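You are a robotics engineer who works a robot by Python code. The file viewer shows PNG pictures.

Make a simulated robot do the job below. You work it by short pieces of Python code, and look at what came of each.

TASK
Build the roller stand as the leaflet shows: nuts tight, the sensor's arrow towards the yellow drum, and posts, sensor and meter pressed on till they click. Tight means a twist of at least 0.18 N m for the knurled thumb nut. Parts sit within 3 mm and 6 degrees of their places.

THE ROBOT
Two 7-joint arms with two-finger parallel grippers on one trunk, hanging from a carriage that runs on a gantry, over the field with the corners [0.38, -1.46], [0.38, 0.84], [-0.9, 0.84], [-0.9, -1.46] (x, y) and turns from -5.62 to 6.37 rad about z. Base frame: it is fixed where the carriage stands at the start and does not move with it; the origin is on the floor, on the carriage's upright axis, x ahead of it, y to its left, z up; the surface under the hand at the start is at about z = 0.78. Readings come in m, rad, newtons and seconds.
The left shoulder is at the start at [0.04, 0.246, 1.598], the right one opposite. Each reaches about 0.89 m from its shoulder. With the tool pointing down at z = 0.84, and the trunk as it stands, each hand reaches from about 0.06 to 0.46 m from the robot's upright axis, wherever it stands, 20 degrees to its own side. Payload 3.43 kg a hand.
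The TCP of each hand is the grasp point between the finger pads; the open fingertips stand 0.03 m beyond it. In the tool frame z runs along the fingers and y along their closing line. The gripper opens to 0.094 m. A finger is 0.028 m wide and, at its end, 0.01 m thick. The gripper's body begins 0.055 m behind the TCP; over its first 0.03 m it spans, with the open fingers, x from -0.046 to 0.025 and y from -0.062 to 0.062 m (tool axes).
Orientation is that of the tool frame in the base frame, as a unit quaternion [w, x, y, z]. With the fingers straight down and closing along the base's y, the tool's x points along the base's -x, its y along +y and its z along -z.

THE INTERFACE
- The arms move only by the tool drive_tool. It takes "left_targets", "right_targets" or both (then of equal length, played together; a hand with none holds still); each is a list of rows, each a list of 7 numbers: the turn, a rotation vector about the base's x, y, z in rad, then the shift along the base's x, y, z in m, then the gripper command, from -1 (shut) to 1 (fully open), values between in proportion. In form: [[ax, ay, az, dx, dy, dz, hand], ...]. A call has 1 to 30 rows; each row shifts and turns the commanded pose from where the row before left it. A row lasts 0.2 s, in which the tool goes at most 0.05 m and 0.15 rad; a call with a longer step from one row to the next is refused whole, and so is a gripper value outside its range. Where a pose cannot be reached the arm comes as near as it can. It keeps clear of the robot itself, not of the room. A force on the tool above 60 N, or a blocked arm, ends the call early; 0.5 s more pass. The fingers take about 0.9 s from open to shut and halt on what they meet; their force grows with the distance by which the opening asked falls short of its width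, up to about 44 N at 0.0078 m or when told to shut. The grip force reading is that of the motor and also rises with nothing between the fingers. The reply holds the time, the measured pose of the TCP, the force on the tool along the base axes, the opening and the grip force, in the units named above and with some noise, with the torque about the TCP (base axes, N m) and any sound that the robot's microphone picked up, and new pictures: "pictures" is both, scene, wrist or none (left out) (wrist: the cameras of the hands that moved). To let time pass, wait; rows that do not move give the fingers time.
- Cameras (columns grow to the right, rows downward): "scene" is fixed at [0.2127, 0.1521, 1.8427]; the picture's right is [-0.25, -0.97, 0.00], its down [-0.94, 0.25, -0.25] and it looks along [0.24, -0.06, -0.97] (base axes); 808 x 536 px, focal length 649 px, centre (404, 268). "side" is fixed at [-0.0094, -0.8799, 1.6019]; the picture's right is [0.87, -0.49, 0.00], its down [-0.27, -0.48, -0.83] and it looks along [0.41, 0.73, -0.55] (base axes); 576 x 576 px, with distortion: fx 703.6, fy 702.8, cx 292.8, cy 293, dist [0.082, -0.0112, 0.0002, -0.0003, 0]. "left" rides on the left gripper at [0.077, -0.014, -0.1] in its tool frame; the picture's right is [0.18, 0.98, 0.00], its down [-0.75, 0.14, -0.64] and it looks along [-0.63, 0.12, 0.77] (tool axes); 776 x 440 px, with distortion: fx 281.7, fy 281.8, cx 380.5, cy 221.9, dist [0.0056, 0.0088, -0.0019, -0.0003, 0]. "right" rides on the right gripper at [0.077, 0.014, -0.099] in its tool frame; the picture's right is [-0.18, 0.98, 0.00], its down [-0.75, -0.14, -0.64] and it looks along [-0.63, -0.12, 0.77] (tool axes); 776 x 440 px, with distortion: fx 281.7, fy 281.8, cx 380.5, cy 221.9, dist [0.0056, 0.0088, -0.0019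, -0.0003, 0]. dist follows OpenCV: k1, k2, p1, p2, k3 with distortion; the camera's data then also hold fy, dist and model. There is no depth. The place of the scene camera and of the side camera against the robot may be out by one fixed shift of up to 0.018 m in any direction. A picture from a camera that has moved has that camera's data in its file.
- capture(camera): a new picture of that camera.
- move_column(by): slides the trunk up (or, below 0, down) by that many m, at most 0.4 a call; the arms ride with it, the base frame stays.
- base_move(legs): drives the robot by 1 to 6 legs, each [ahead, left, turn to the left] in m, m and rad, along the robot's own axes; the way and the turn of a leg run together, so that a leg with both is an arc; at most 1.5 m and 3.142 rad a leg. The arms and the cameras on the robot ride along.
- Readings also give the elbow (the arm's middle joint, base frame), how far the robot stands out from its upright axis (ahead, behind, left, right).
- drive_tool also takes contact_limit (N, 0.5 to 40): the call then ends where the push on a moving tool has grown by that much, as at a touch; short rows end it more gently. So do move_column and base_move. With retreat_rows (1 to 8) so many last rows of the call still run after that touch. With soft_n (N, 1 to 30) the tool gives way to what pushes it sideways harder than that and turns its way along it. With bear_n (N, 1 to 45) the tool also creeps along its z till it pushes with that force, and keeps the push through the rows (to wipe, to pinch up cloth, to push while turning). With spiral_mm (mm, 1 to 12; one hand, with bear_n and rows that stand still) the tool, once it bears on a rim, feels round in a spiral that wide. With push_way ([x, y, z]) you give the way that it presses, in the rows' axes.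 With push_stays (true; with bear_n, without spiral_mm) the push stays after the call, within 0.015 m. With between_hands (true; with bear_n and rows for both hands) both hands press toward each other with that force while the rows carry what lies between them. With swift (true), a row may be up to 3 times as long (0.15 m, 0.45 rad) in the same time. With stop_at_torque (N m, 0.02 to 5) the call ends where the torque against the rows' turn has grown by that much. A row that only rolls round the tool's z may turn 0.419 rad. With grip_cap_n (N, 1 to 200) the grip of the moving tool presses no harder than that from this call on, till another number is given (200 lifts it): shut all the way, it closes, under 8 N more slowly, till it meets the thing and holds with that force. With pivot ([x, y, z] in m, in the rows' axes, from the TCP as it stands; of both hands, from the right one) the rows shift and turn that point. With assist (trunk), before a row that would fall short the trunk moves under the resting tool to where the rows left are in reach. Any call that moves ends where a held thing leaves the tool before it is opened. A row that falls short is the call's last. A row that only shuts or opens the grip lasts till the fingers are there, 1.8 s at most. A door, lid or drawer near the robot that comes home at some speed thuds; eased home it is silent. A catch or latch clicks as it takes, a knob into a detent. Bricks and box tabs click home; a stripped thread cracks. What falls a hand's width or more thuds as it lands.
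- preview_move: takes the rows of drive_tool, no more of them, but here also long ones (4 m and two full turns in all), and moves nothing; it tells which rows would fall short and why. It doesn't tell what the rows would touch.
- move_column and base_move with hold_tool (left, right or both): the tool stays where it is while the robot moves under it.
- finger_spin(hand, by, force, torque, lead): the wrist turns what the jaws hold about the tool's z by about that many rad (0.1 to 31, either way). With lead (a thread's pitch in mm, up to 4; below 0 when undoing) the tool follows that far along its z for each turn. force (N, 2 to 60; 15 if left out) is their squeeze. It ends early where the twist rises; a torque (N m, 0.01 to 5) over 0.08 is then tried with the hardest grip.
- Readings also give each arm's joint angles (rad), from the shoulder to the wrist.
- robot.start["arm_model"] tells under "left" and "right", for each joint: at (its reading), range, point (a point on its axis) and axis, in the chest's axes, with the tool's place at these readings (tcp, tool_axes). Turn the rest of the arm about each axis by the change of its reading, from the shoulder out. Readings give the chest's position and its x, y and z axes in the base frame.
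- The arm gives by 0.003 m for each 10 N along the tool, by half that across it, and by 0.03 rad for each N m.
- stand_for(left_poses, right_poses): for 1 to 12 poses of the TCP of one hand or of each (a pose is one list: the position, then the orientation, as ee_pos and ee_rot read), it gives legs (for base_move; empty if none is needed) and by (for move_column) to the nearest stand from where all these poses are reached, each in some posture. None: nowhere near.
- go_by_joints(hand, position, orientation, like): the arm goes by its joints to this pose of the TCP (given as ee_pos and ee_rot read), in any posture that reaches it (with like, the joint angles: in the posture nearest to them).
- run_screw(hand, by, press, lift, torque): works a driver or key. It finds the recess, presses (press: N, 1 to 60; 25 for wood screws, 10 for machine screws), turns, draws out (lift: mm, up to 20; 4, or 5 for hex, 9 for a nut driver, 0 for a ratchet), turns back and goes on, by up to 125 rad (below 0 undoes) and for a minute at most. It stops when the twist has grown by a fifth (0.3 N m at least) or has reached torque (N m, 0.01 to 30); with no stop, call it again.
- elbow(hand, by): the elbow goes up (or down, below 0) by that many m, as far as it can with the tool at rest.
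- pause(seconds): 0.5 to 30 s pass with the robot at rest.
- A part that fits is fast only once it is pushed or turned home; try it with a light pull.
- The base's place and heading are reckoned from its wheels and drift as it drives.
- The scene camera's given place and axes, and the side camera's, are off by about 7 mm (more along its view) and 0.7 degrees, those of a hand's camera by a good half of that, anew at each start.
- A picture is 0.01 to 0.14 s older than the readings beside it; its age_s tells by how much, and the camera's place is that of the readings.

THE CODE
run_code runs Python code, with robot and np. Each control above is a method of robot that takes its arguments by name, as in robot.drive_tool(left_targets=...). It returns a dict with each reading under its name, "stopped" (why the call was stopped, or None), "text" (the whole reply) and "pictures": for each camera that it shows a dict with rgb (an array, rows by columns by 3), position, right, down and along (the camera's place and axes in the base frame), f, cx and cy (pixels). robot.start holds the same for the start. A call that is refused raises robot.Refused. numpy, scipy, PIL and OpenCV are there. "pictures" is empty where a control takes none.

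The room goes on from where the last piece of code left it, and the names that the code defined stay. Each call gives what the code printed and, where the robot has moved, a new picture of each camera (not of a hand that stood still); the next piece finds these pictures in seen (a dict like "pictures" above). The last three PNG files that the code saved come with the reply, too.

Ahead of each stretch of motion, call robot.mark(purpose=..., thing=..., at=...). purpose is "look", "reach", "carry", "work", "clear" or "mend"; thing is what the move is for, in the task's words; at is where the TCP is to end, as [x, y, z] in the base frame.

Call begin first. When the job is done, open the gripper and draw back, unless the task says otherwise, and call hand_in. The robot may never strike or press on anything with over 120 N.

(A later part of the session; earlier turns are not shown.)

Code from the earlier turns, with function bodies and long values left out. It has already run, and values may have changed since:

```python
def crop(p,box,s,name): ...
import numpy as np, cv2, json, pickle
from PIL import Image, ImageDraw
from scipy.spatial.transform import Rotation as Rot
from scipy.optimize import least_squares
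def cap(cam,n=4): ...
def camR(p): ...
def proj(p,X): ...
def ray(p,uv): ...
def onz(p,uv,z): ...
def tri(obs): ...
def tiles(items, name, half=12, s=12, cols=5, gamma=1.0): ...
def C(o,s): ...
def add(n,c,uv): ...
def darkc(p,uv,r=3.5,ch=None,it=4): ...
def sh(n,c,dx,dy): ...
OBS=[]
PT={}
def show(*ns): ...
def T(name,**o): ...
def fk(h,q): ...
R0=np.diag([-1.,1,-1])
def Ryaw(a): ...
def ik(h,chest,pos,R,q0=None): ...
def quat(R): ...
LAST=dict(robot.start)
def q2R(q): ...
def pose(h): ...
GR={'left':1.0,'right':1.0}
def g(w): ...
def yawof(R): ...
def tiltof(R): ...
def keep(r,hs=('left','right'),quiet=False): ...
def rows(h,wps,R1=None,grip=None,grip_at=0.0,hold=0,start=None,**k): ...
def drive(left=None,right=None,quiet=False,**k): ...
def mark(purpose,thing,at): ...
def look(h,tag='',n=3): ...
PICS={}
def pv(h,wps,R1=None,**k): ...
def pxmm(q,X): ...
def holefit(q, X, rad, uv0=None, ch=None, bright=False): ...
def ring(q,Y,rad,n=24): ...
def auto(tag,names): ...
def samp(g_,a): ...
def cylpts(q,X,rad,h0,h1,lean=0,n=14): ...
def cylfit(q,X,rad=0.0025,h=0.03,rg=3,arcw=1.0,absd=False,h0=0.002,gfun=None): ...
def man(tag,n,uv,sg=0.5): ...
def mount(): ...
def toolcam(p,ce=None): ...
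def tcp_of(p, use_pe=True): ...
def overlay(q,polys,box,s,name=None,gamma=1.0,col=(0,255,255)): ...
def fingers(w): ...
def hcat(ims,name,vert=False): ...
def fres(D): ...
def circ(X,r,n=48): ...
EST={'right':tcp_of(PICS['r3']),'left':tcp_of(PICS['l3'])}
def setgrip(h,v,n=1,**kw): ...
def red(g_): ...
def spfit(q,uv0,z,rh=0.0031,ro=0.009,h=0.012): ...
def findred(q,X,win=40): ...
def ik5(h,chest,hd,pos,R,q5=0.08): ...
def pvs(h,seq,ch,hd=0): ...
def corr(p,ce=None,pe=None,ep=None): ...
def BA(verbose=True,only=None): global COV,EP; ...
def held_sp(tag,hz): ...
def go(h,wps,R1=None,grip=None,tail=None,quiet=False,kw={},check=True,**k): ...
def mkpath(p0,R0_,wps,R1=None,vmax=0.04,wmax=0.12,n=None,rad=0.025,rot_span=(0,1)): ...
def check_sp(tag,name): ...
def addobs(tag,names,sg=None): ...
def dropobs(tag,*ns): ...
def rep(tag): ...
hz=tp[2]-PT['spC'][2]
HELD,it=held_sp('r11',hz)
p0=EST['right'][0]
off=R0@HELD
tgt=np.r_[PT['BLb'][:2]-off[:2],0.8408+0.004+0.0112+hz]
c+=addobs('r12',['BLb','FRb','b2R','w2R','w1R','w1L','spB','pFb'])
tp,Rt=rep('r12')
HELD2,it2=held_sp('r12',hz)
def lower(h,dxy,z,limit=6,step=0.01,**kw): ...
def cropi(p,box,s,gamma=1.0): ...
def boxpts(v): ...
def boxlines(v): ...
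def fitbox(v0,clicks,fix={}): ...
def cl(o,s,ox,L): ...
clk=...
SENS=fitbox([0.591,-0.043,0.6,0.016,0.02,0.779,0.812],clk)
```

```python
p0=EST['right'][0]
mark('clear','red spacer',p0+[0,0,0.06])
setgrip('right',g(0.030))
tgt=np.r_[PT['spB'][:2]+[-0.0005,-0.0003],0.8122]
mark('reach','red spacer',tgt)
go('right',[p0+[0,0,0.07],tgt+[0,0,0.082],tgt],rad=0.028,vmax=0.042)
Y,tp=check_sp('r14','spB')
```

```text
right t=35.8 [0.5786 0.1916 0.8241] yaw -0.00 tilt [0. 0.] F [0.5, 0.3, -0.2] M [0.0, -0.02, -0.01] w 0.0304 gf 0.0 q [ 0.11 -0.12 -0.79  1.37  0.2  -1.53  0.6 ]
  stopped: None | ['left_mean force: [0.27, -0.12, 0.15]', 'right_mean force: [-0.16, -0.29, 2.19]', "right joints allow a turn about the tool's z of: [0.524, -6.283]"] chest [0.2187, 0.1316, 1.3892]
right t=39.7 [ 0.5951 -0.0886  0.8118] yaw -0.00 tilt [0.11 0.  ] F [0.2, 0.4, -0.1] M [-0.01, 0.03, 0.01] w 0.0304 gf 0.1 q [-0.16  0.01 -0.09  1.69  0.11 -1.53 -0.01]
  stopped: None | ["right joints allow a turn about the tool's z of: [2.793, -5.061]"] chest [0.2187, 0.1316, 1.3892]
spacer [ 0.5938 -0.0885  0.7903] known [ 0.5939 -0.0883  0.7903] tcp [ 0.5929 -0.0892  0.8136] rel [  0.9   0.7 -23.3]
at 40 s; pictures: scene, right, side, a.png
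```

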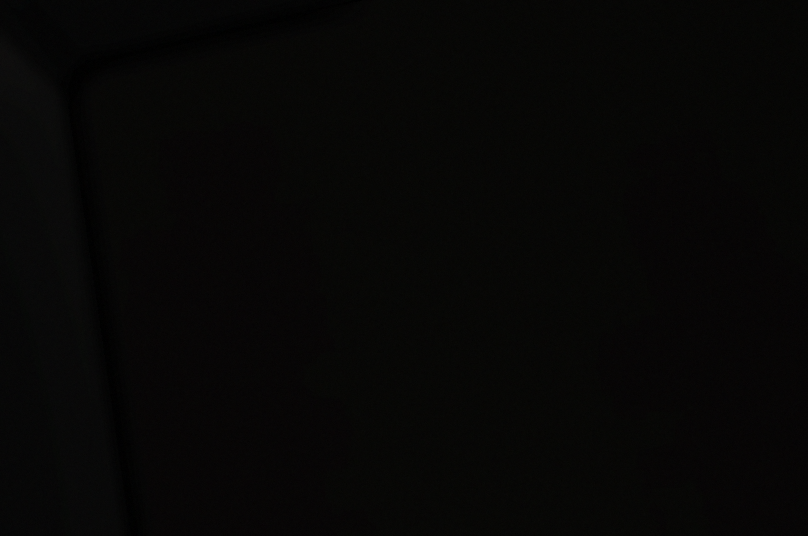

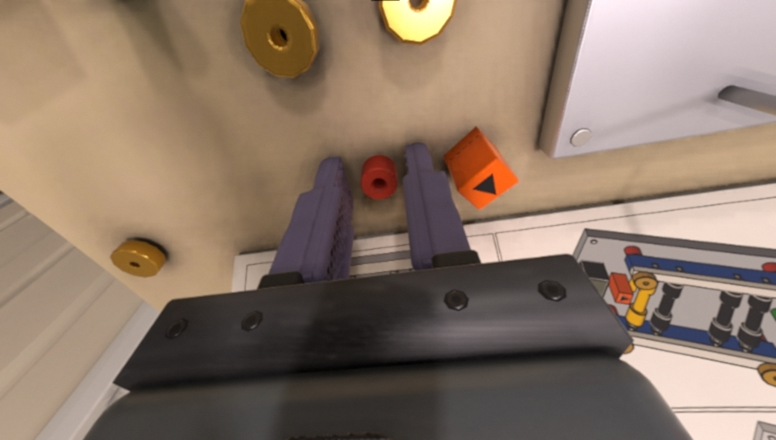

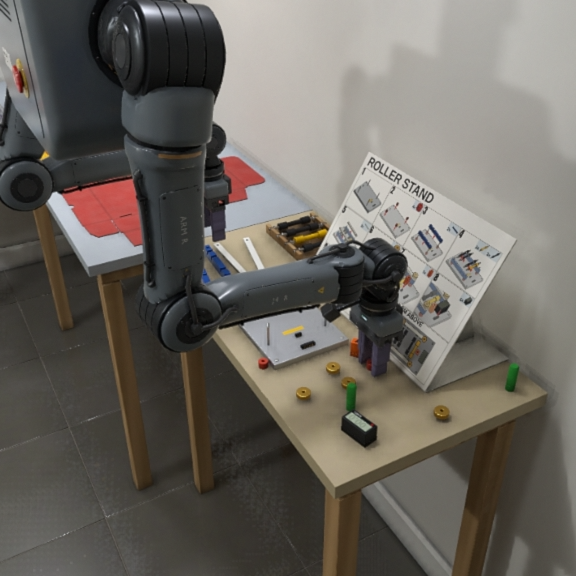

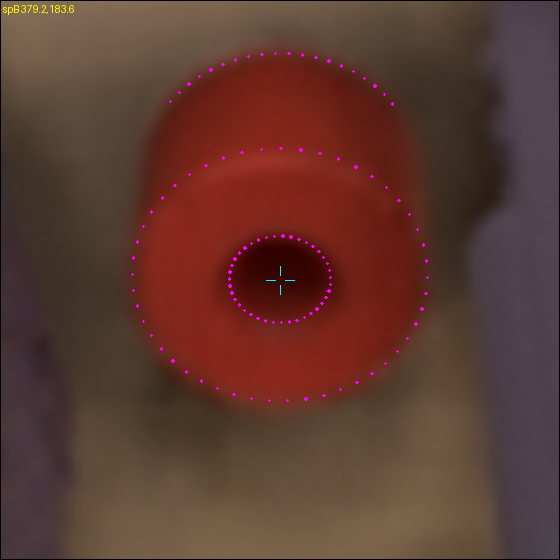

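```python
addobs('r14',['n2','n4','spB','BRb'])
setgrip('right',g(0.011))
p=look('right','r15'); c=addobs('r15',['n2','n4','BRb']); BA(only=['r14','r15']); rep('r14'); tp,Rt=rep('r15')
hz=0.5*(tp[2]+0.8122)-PT['spC'][2]; HELD,it=held_sp('r15',hz); print(HELD.round(4))
assert 0.015<LAST['right_width']<0.018 and abs(HELD[0])<0.005
p0=EST['right'][0]; off=R0@HELD; tgt=np.r_[PT['BRb'][:2]-off[:2]-[0.0003,0.0002],0.8408+0.004+0.0112+hz]
mark('carry','red spacer',np.r_[tgt[:2],0.824])
go('right',[p0+[0,0,0.078],np.r_[tgt[:2],0.892],tgt],rad=0.03,vmax=0.042,hold=1)
p=look('right','r16'); c+=addobs('r16',['BRb','n1','n2','n4','w1R']); BA(only=['r16']); tp,Rt=rep('r16')
HELD2,it2=held_sp('r16',hz); print(HELD2.round(4),'err',((tp+Rt@HELD2-PT['BRb'])*1000).round(2)); tiles(c+[it,it2],'a.png',half=18,s=7,cols=7)
```

```text
right t=41.0 [ 0.5952 -0.0886  0.8118] yaw -0.00 tilt [0.11 0.  ] F [0.2, -1.4, -0.8] M [0.0, -0.01, 0.03] w 0.0164 gf 26.1 q [-0.16  0.01 -0.09  1.69  0.11 -1.53 -0.01]
  stopped: None | ['left_mean force: [0.35, 0.04, -0.25]', 'right_mean force: [-0.06, -0.09, -0.08]', "right joints allow a turn about the tool's z of: [2.793, -5.061]"] chest [0.2187, 0.1316, 1.3892]
right r14 n 4 rms 0.06 [ 0.3  0.9  0.1  0.4  0.1 -0.6] []
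right r15 n 3 rms 0.06 [ 0.2  0.7  0.2  0.4 -0.  -0.8] []
r14 tcp [ 0.5933 -0.0892  0.813 ] - cmd [-0.  -0.6  0.8] yaw 0.03 tilt [ 0.04 -0.01]
r15 tcp [ 0.5934 -0.0893  0.8128] - cmd [ 0.  -0.7  0.6] yaw 0.04 tilt [ 0.05 -0.02]
[-0.0001 -0.0006  0.0219]
right t=43.5 [0.577  0.0478 0.8785] yaw -0.00 tilt [0.11 0.  ] F [-0.1, -0.1, -0.1] M [-0.01, -0.01, 0.01] w 0.0164 gf 27.1 q [-0.08  0.07 -0.52  1.81  0.17 -1.71  0.36]
  stopped: None | ["right joints allow a turn about the tool's z of: [3.316, -3.142]"] chest [0.2186, 0.1315, 1.3892]
right r16 n 4 rms 0.09 [ 0.8  0.5 -0.1  0.2  0.   0.7] []
r16 tcp [0.578  0.0481 0.8783] - cmd [ 0.4 -0.2  0.4] yaw 0.03 tilt [0.08 0.02]
[ 0.0002 -0.0008  0.0219] err [-0.08 -0.43 64.78]
at 43 s; pictures: scene, right, side, a.png
```

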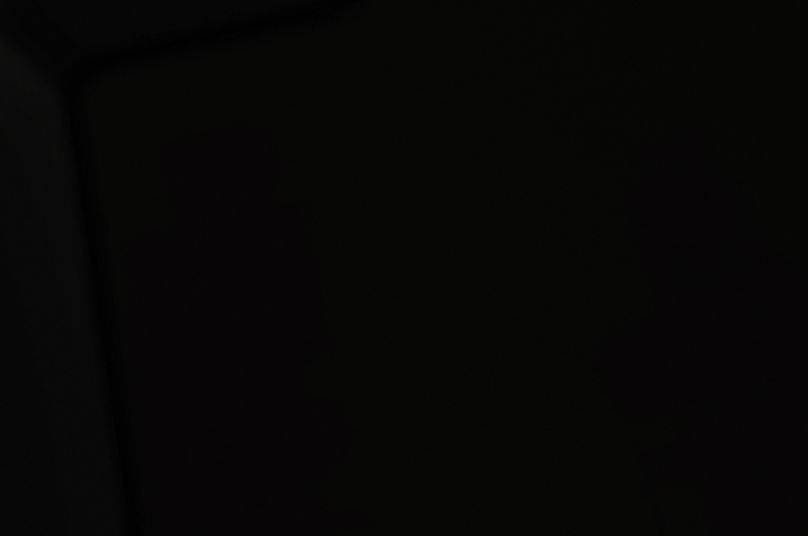

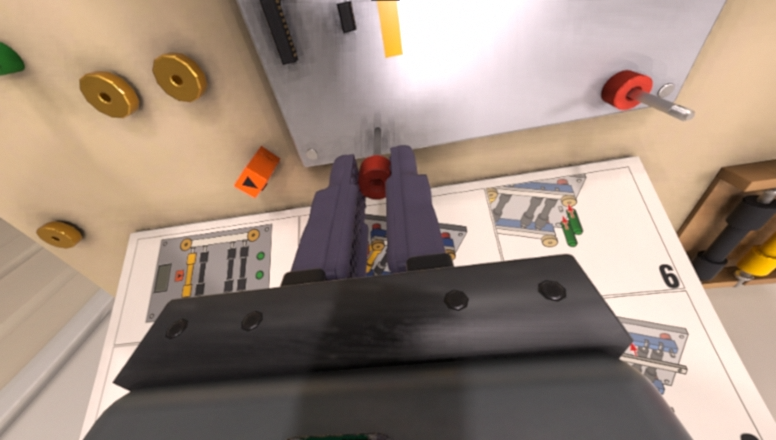

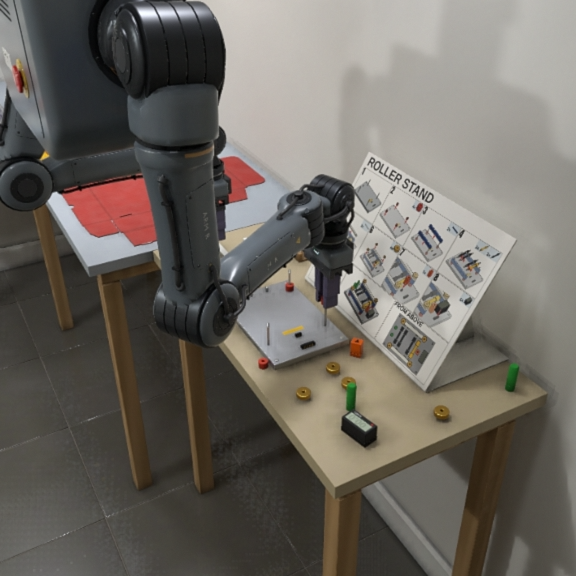

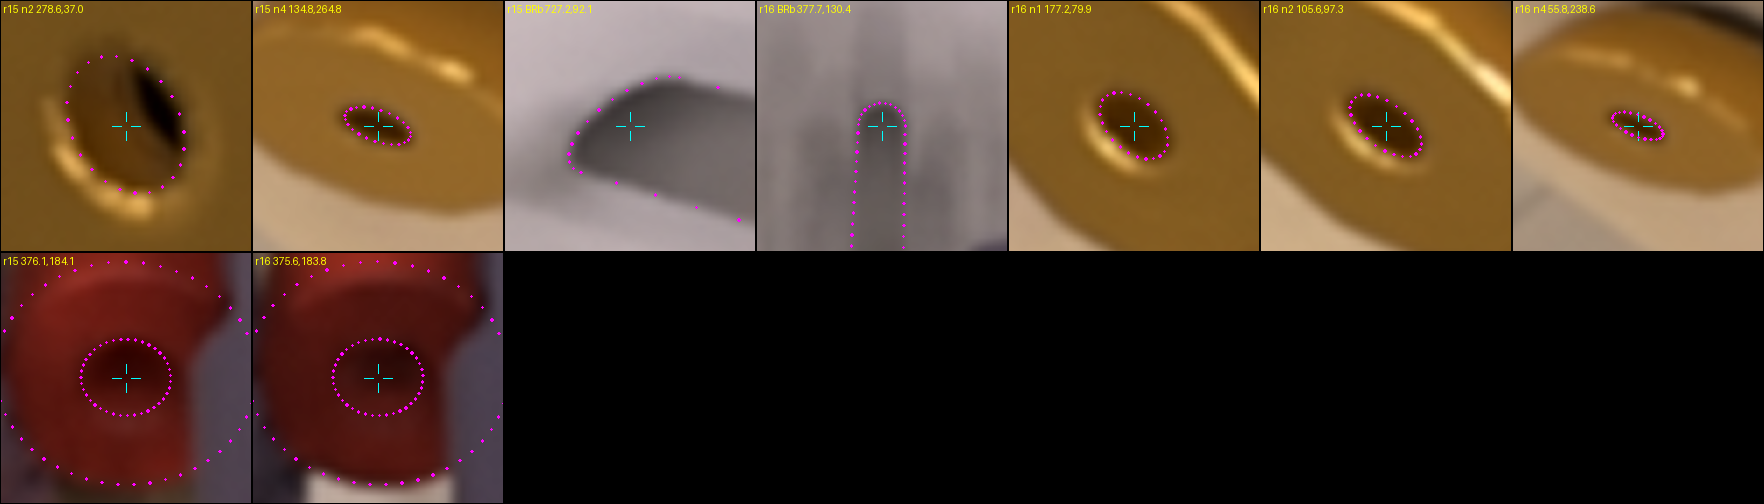

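```python
r=lower('right',(0,0.0002),0.8247)
p0=EST['right'][0]; assert abs(pose('right')[0][2]-0.825)<0.003
look('right','r17')
mark('clear','red spacer',p0+[0,0,0.06])
setgrip('right',g(0.034))
show('cFR','cFL','spA')
tgt=np.r_[PT['spA'][:2]+[-0.004,0.0003],0.8122]
mark('reach','red spacer',tgt)
go('right',[p0+[0,0,0.07],tgt+[0,0,0.08],tgt],rad=0.028,vmax=0.042)
Y,tp=check_sp('r18','spA')
```

```text
right t=46.1 [0.5784 0.0488 0.8254] yaw -0.00 tilt [0.11 0.  ] F [-0.9, 0.5, 3.1] M [-0.01, 0.03, -0.01] w 0.0164 gf 26.1 q [-0.09  0.04 -0.5   1.66  0.16 -1.56  0.34]
  stopped: None | ["right joints allow a turn about the tool's z of: [3.84, -4.712]"] chest [0.2186, 0.1315, 1.3893]
right t=46.9 [0.577  0.0489 0.8239] yaw -0.00 tilt [0.23 0.  ] F [0.2, 0.4, 0.4] M [-0.02, 0.04, -0.02] w 0.0344 gf 0.0 q [-0.09  0.04 -0.5   1.66  0.16 -1.56  0.34]
  stopped: None | ['left_mean force: [0.09, 0.02, -0.23]', 'right_mean force: [-0.6, -0.05, 1.58]', "right joints allow a turn about the tool's z of: [3.84, -4.712]"] chest [0.2187, 0.1316, 1.3892]
cFR [ 0.4372 -0.0085  0.7915] [0.6 0.6 0.5]
cFL [0.4373 0.2281 0.7915] [0.7 0.7 0.5]
spA [0.4239 0.0109 0.7905] [0.4 0.3 0.5]
right t=49.8 [0.4212 0.0109 0.824 ] yaw -0.00 tilt [0.11 0.  ] F [-0.7, -0.1, 2.0] M [-0.05, 0.0, 0.02] w 0.0344 gf 1.1 q [-0.44  0.32 -0.63  2.01  0.21 -1.46  0.49]
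  stopped: stopped in row 12 (right hand): the force on the tool passed its limit at 76 N (the readings are from after the stop); the commanded pose is now the measured one | ["right joints allow a turn about the tool's z of: [3.665, -5.061]", 'stops so far: 1, the hardest at 76 N', 'stopped in row 12 (right hand): the force on the tool passed its limit at 76 N (the readings are from after the stop); the commanded pose is now the measured one'] chest [0.2187, 0.1314, 1.3892]
spacer [0.4237 0.0113 0.7905] known [0.4239 0.0109 0.7905] tcp [0.4212 0.0121 0.8238] rel [  2.6  -0.8 -33.3]
at 50 s; hardest force stop 76 N; pictures: scene, right, side, a.png
```

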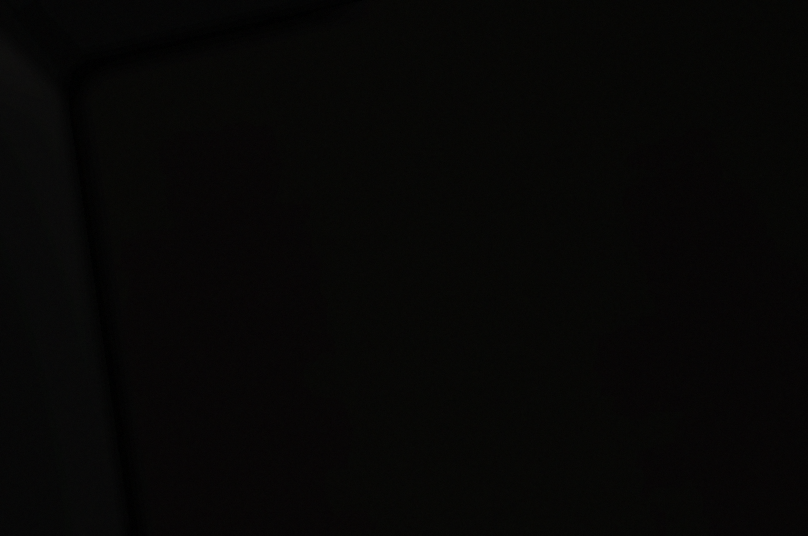

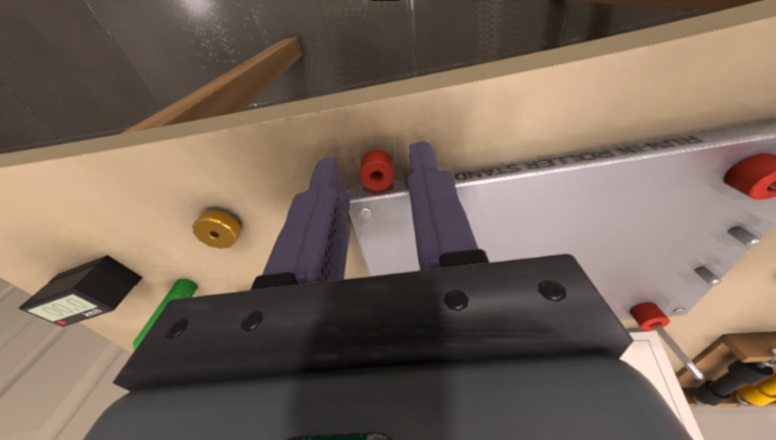

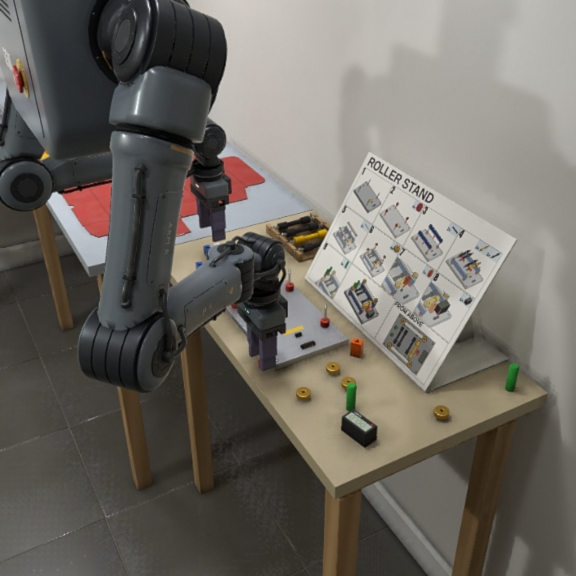

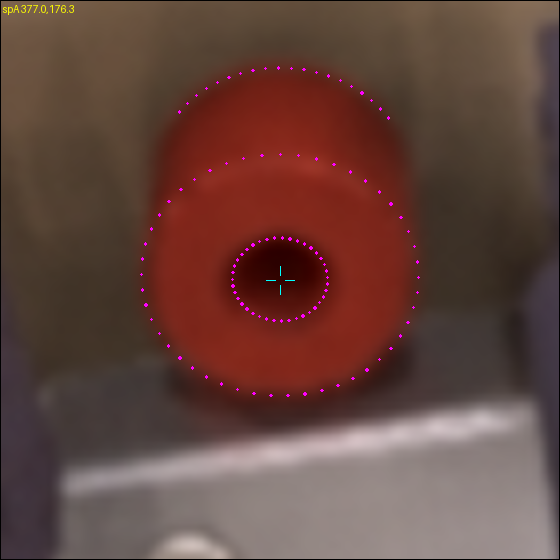

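```python
print(LAST['text'])
p=PICS['r18']; c=addobs('r18',['spA','n3']); man('r18','scFR',(366.5,213.5),1.0); BA(only=['r18']); tp,Rt=rep('r18')
PLATE=[0.5162,0.1098,0,0.158,0.238,0.7795,0.7915]
hcat([overlay(corr(p),boxlines(PLATE)+[np.array(P)@Rt.T+tp for P in fingers(p['w'])],(290,125,480,260),8,gamma=0.7)],'a.png')
sd=look('side','sd18',4); q=corr(sd)
overlay(q,boxlines(PLATE)+[np.array(P)@Rt.T+tp for P in fingers(p['w'])],(230,310,310,385),14,'b.png',gamma=0.6)
hcat([overlay(corr(PICS['r4']),boxlines(PLATE),(590,100,776,330),4),overlay(corr(PICS['r9']),boxlines(PLATE),(300,90,480,180),4)],'c.png')
```

```text
clock: 49.8
left_ee_pos: [0.4902, 0.3844, 0.8901]
left_ee_rot: [0.0, 0.0, 1.0, 0.0]
left_wrist_force: [-0.2, 0.3, 0.0]
left_moment: [0.01, 0.0, 0.0]
left_width: 0.0601
left_gripper_force: 0.0
left_joint angles: [-0.487, -0.038, 0.056, 2.159, -0.075, -1.67, 0.007]
left_elbow: [0.1289, 0.3675, 1.0756]
right_ee_pos: [0.4212, 0.0109, 0.824]
right_ee_rot: [0.0, 0.0, 1.0, 0.001]
right_wrist_force: [-0.7, -0.1, 2.0]
right_moment: [-0.05, 0.0, 0.02]
right_width: 0.0344
right_gripper_force: 1.1
right_joint angles: [-0.445, 0.323, -0.632, 2.011, 0.208, -1.464, 0.492]
right_elbow: [0.1432, -0.2033, 1.0824]
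right joints allow a turn about the tool's z of: [3.665, -5.061]
trunk travel left (down, up): [-0.542, 0.239]
robot x, y, heading: [0.2202, 0.1303, -0.001]
stands out: [0.317, 0.156, 0.306, 0.412]
chest position: [0.2187, 0.1314, 1.3892]
chest axes: [[1.0, 0.0, 0.0], [0.0, 1.0, -0.0001], [0.0, 0.0001, 1.0]]
stops so far: 1, the hardest at 76 N
stopped in row 12 (right hand): the force on the tool passed its limit at 76 N (the readings are from after the stop); the commanded pose is now the measured one
right r18 n 3 rms 0.24 [ 0.6  1.  -0.5  0.1 -0.2  0.5] []
r18 tcp [0.4213 0.0117 0.8243] - cmd [0.1 0.8 0.3] yaw -0.03 tilt [-0.   -0.06]
at 50 s; pictures: a.png, b.png, c.png
```

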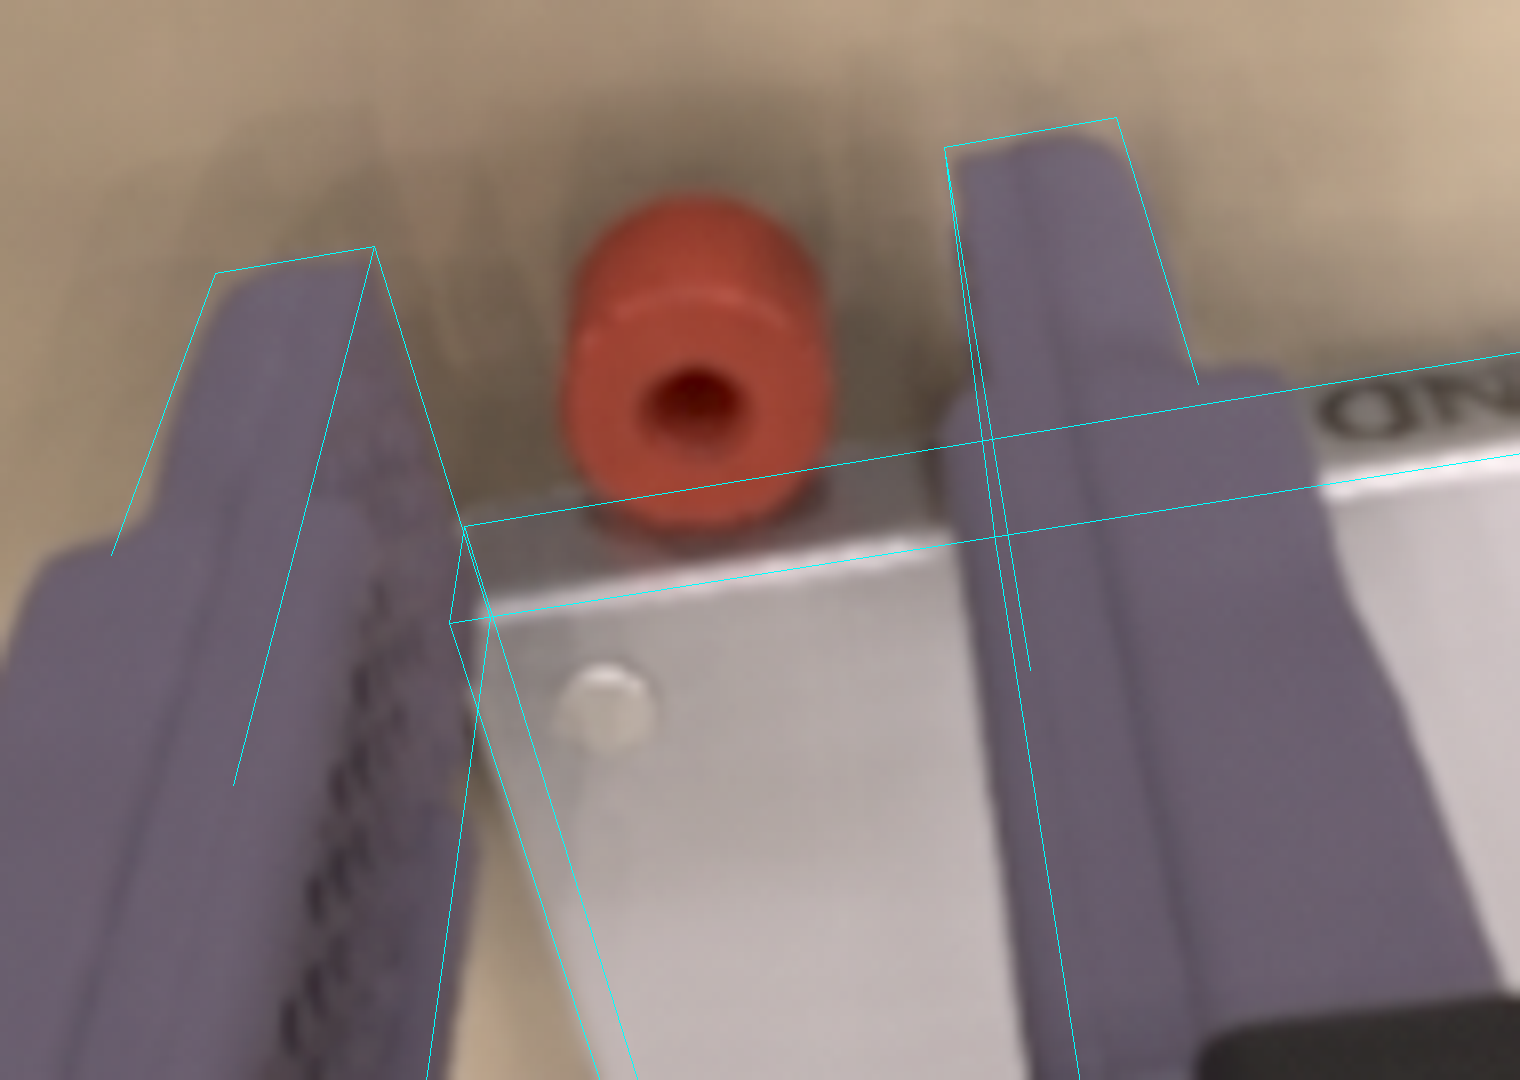

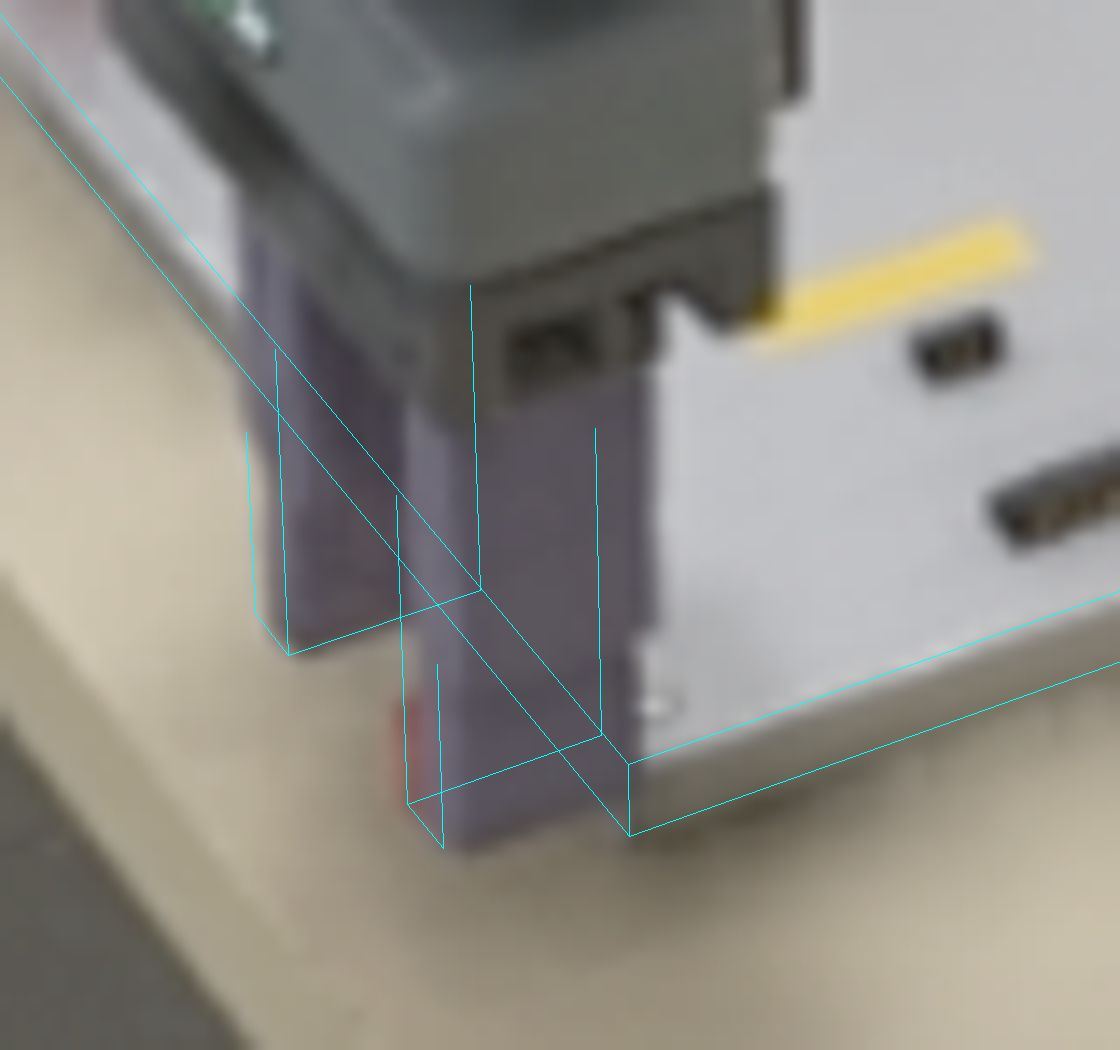

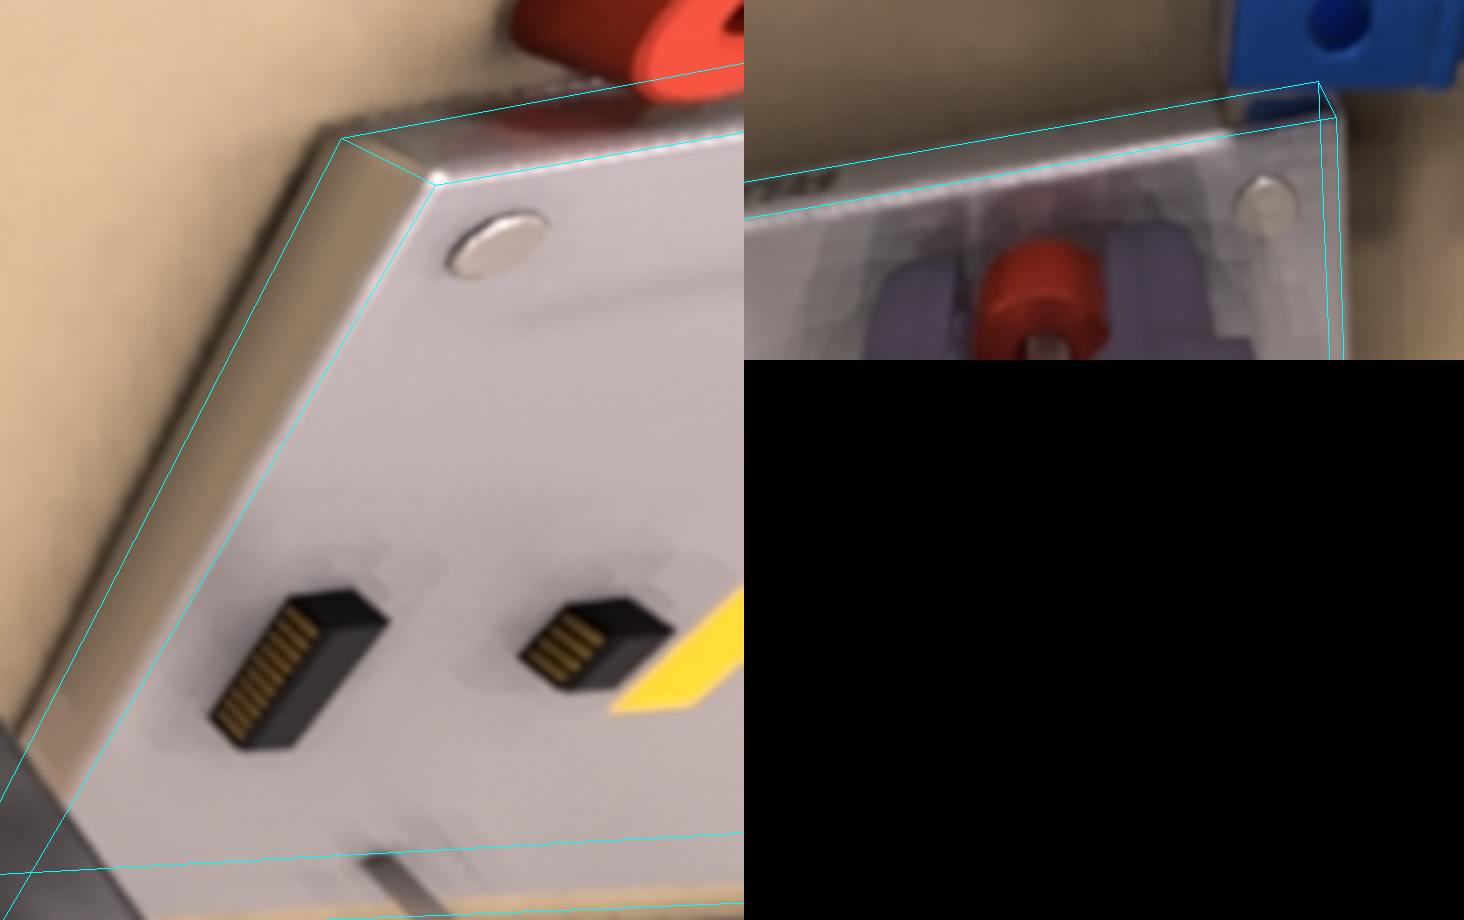

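```python
EST['right']=(np.array([0.4212,0.0113,0.8241]),Rot.from_rotvec(np.radians([0.06,-0.02,0])).as_matrix()@R0)
tgt=np.array([0.4177,0.0113,0.8125])
mark('mend','red spacer',tgt)
rv=Rot.from_matrix(R0@EST['right'][1].T).as_rotvec()
r=drive(right=[[*rv,-0.0025,0,0.001,GR['right']],[0,0,0,-0.001,0,-0.001,GR['right']],[0,0,0,0,0,-0.006,GR['right']],[0,0,0,0,0,-0.0056,GR['right']]],contact_limit=6)
assert r['stopped'] is None
EST['right']=(tgt,R0)
Y,tp=check_sp('r19','spA')
assert abs(Y[1]-tp[1])<0.002
setgrip('right',g(0.011))
p=look('right','r20'); c=addobs('r20',['n3']); addobs('r19',['n3','spA']); BA(only=['r19','r20']); rep('r19'); tp,Rt=rep('r20')
hz=0.5*(tp[2]+0.8125)-PT['spC'][2]; HELD,it=held_sp('r20',hz); print(HELD.round(4)); tiles([it],'a.png',half=30,s=8)
```

```text
right t=51.0 [0.4174 0.0122 0.8118] yaw -0.00 tilt [0.11 0.  ] F [0.1, -0.3, 0.8] M [0.01, 0.01, -0.02] w 0.0344 gf 0.0 q [-0.46  0.32 -0.63  1.98  0.21 -1.43  0.49]
  stopped: None | ["right joints allow a turn about the tool's z of: [2.793, -6.109]", 'stops so far: 1, the hardest at 76 N'] chest [0.2186, 0.1316, 1.3892]
spacer [0.4239 0.0109 0.7904] known [0.4239 0.0109 0.7904] tcp [0.4164 0.0117 0.8119] rel [  7.6  -0.7 -21.4]
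right t=52.6 [0.4175 0.0122 0.8119] yaw -0.00 tilt [0.11 0.  ] F [-0.4, 0.1, -0.5] M [0.03, 0.01, -0.03] w 0.0166 gf 26.3 q [-0.46  0.32 -0.63  1.98  0.21 -1.43  0.49]
  stopped: None | ['left_mean force: [-0.1, -0.23, -0.05]', 'right_mean force: [0.02, -0.24, 0.01]', "right joints allow a turn about the tool's z of: [2.793, -6.109]", 'stops so far: 1, the hardest at 76 N'] chest [0.2187, 0.1316, 1.3892]
right r20 n 1 rms 0.05 [ 0.2  0.7  0.  -0.1 -0.2  0.2] []
right r19 n 2 rms 0.15 [ 0.3  0.8 -0.8 -0.1  0.1  0.5] []
r19 tcp [0.4162 0.0117 0.8124] - cmd [-1.5  0.4 -0.1] yaw 0.18 tilt [0.14 0.1 ]
r20 tcp [0.4163 0.0113 0.8121] - cmd [-1.4  0.  -0.4] yaw 0.21 tilt [0.11 0.1 ]
[-0.0084 -0.0007  0.0219]
at 53 s; pictures: scene, right, side, a.png
```

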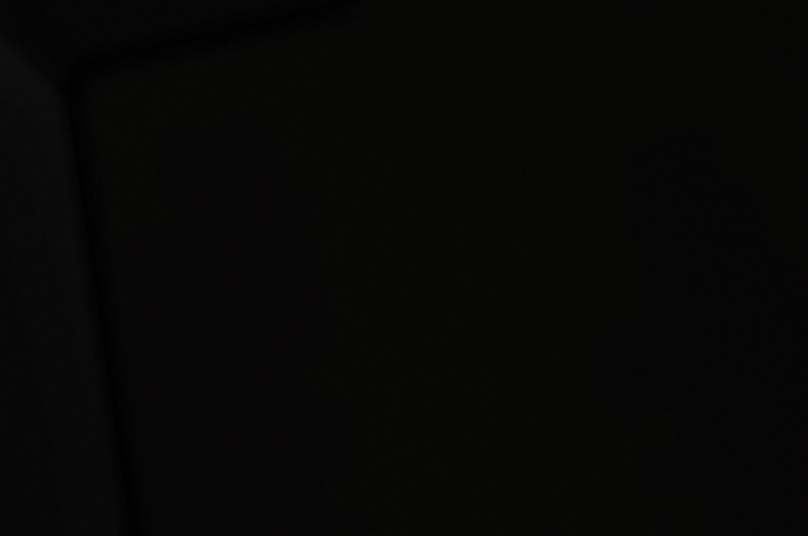

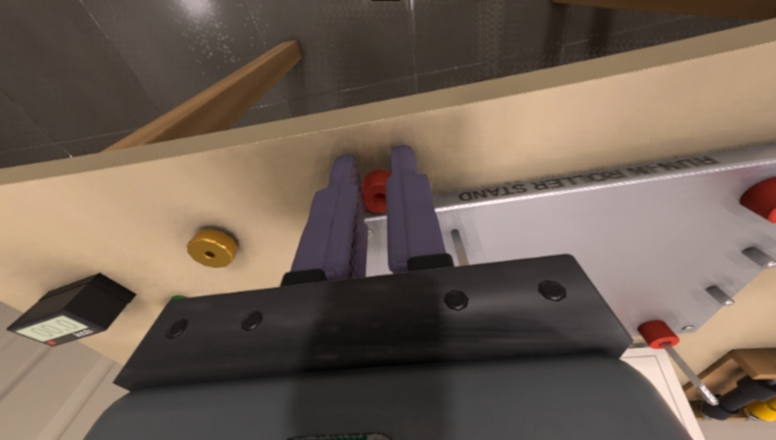

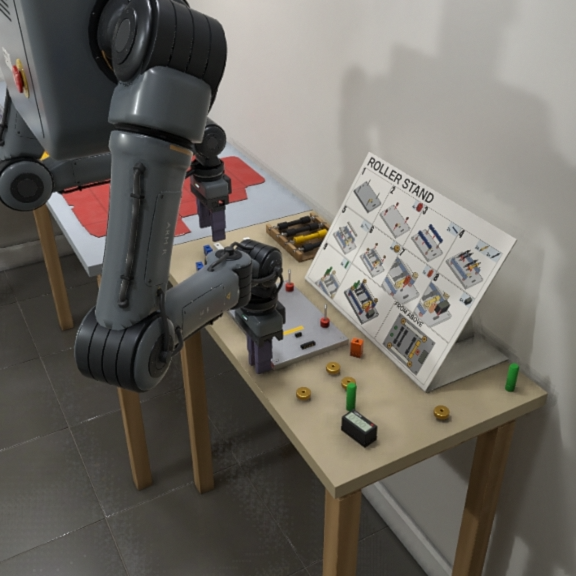

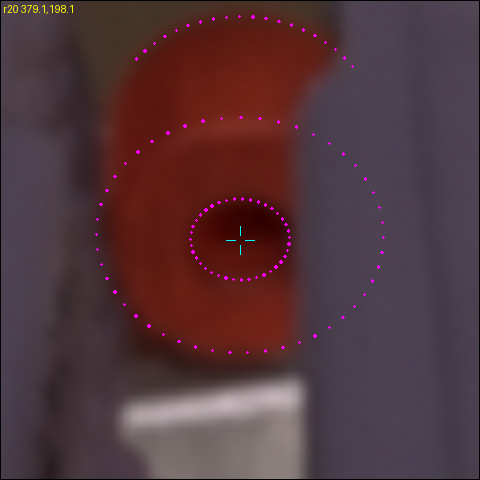

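```python
EST['right']=(np.array([0.4170,0.0115,0.8123]),R0)
p0=EST['right'][0]; off=R0@HELD; tgt=np.r_[PT['FRb'][:2]-off[:2],0.8408+0.004+0.0112+hz]
mark('carry','red spacer',np.r_[tgt[:2],0.825])
go('right',[p0+[-0.001,0,0.078],np.r_[tgt[:2],0.890],tgt],rad=0.02,vmax=0.03,hold=1)
p=look('right','r21'); c=addobs('r21',['FRb','n1','n2','n3','b1R','b2R','w2R','w1R']); BA(only=['r21']); tp,Rt=rep('r21')
HELD2,it2=held_sp('r21',hz); print(HELD2.round(4),'err',((tp+Rt@HELD2-PT['FRb'])*1000).round(2)); tiles(c+[it2],'a.png',half=18,s=7,cols=7)
```

```text
right t=54.6 [0.4461 0.0491 0.8778] yaw -0.00 tilt [0.11 0.  ] F [-0.2, 0.3, 0.5] M [0.01, 0.02, -0.01] w 0.0166 gf 26.0 q [-0.3   0.32 -0.75  2.09  0.21 -1.66  0.6 ]
  stopped: None | ["right joints allow a turn about the tool's z of: [2.967, -4.363]", 'stops so far: 1, the hardest at 76 N'] chest [0.2186, 0.1315, 1.3892]
right r21 n 7 rms 0.15 [-0.2  1.   0.2 -0.2  0.6  0.4] []
r21 tcp [0.4457 0.0491 0.8775] - cmd [ 0.1  0.3 -0.3] yaw 0.12 tilt [ 0.1  -0.03]
[-0.0083 -0.0004  0.0219] err [-0.    0.82 64.28]
at 55 s; pictures: scene, right, side, a.png
```

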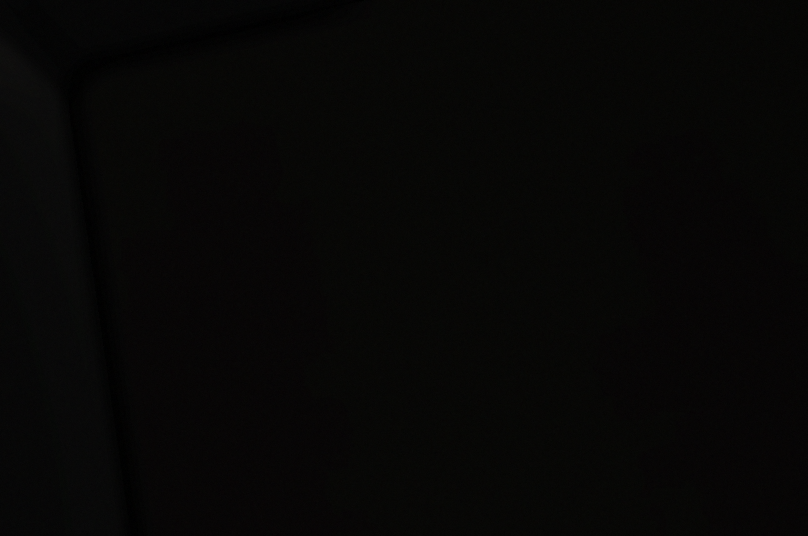

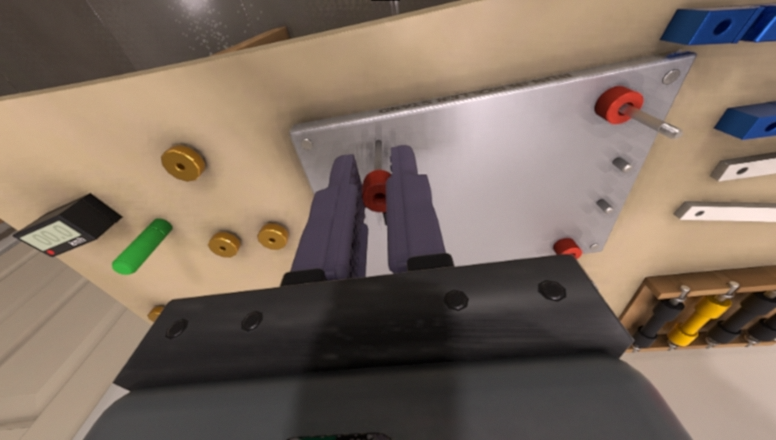

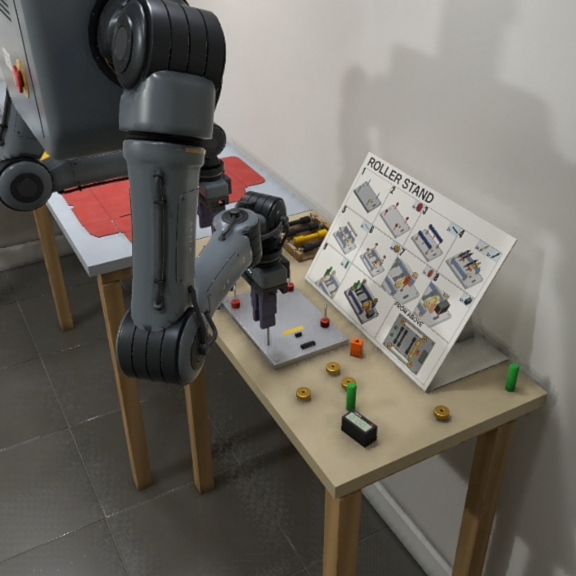

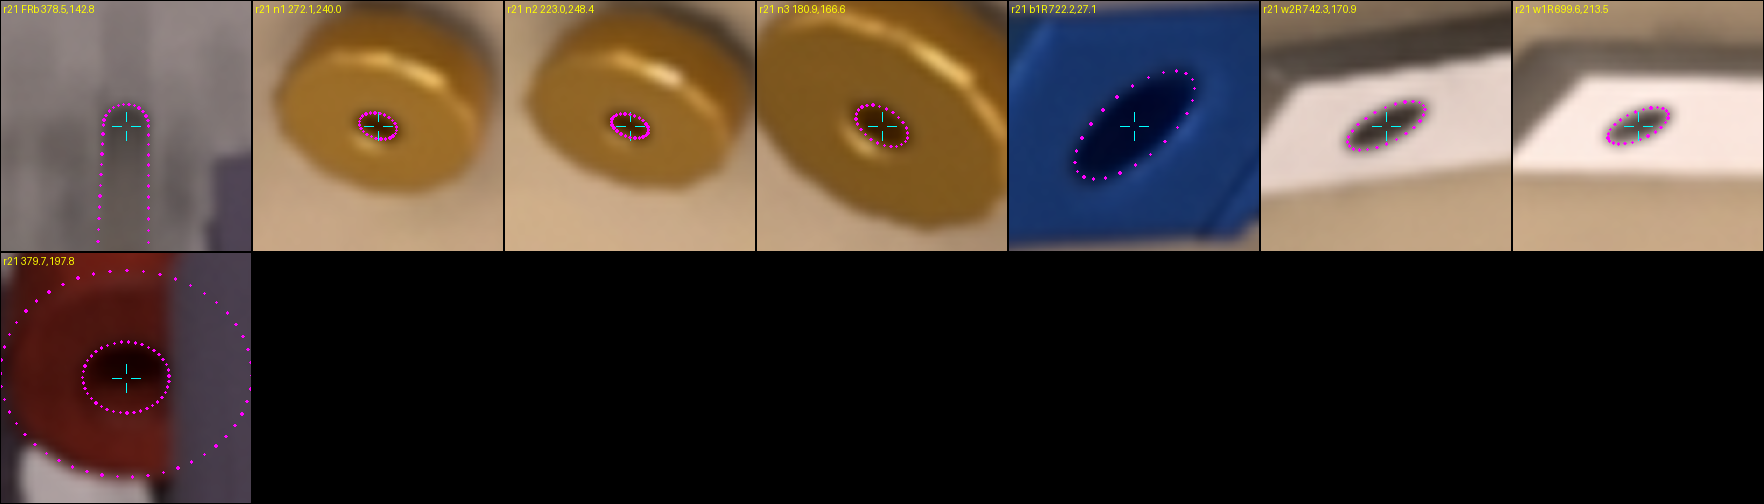

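```python
r=lower('right',(0,-0.0005),0.8247)
look('right','r22')
def rect(tag,o,ex,ey,lx,ly,s=8,gamma=1.0,grid=0.01):
    # picture resampled on a plane: o centre, ex/ey unit axes, lx,ly half sizes, s px per mm
    q=corr(PICS[tag]) if isinstance(tag,str) else tag; a=(np.arange(int(2*lx*1000*s))+.5)/s*1e-3-lx; b=(np.arange(int(2*ly*1000*s))+.5)/s*1e-3-ly
    A,B=np.meshgrid(a,b); X=np.array(o)+A.reshape(-1,1)*np.array(ex)+B.reshape(-1,1)*np.array(ey); u=(proj(q,X)-.5).astype(np.float32)
    im=cv2.remap(q['rgb'],u[:,0].reshape(A.shape),u[:,1].reshape(A.shape),cv2.INTER_CUBIC)
    if gamma!=1: im=(255*(im/255.)**gamma).astype(np.uint8)
    im=Image.fromarray(im); d=ImageDraw.Draw(im)
    for v in np.arange(-int(lx/grid+1e-6),int(lx/grid+1e-6)+1)*grid:
        x=(v+lx)*1000*s; d.line([x,0,x,10],fill=(255,255,0)); d.line([x,im.height-10,x,im.height],fill=(255,255,0)); d.text((x+2,10),'%d'%round(v*1000),fill=(255,0,0))
    for v in np.arange(-int(ly/grid+1e-6),int(ly/grid+1e-6)+1)*grid:
        y=(v+ly)*1000*s; d.line([0,y,10,y],fill=(255,255,0)); d.line([im.width-10,y,im.width,y],fill=(255,255,0)); d.text((12,y),'%d'%round(v*1000),fill=(255,0,0))
    return im
def railrect(tag,n,dz=0,**k):
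    a,b=PT[n+'R'],PT[n+'L']; ex=(b-a)/np.linalg.norm(b-a); return rect(tag,(a+b)/2+[0,0,dz],ex,np.cross(ex,[0,0,1]),0.09,0.018,9,**k)
hcat([railrect('l3','b2',gamma=0.7),railrect('r9','b2',gamma=0.7),railrect('r8','b1',gamma=0.7),railrect('l3','b1',gamma=0.7)],'a.png',True)
hcat([railrect('l3','w2'),railrect('r8','w2'),railrect('r8','w1')],'b.png',True)
show('b1L','b1R','b2L','b2R','w1L','w1R','w2L','w2R')
```

```text
right t=57.3 [0.4453 0.0491 0.8257] yaw -0.00 tilt [0.23 0.  ] F [-0.9, -0.1, 3.9] M [0.01, 0.03, 0.0] w 0.0165 gf 26.2 q [-0.32  0.27 -0.72  1.94  0.2  -1.51  0.56]
  stopped: None | ["right joints allow a turn about the tool's z of: [3.491, -4.887]", 'stops so far: 1, the hardest at 76 N'] chest [0.2187, 0.1315, 1.3893]
b1L [0.4509 0.37   0.7969] [0.4 0.3 0.5]
b1R [0.4246 0.2283 0.7969] [0.4 0.3 0.5]
b2L [0.4956 0.4302 0.7969] [0.5 0.4 0.5]
b2R [0.4874 0.2865 0.7969] [0.4 0.3 0.5]
w1L [0.5989 0.4377 0.7849] [0.6 0.5 0.6]
w1R [0.5676 0.2972 0.7849] [0.5 0.3 0.6]
w2L [0.5283 0.4487 0.7849] [0.5 0.5 0.6]
w2R [0.5288 0.3047 0.7849] [0.4 0.3 0.5]
at 57 s; pictures: scene, right, side, a.png, b.png
```

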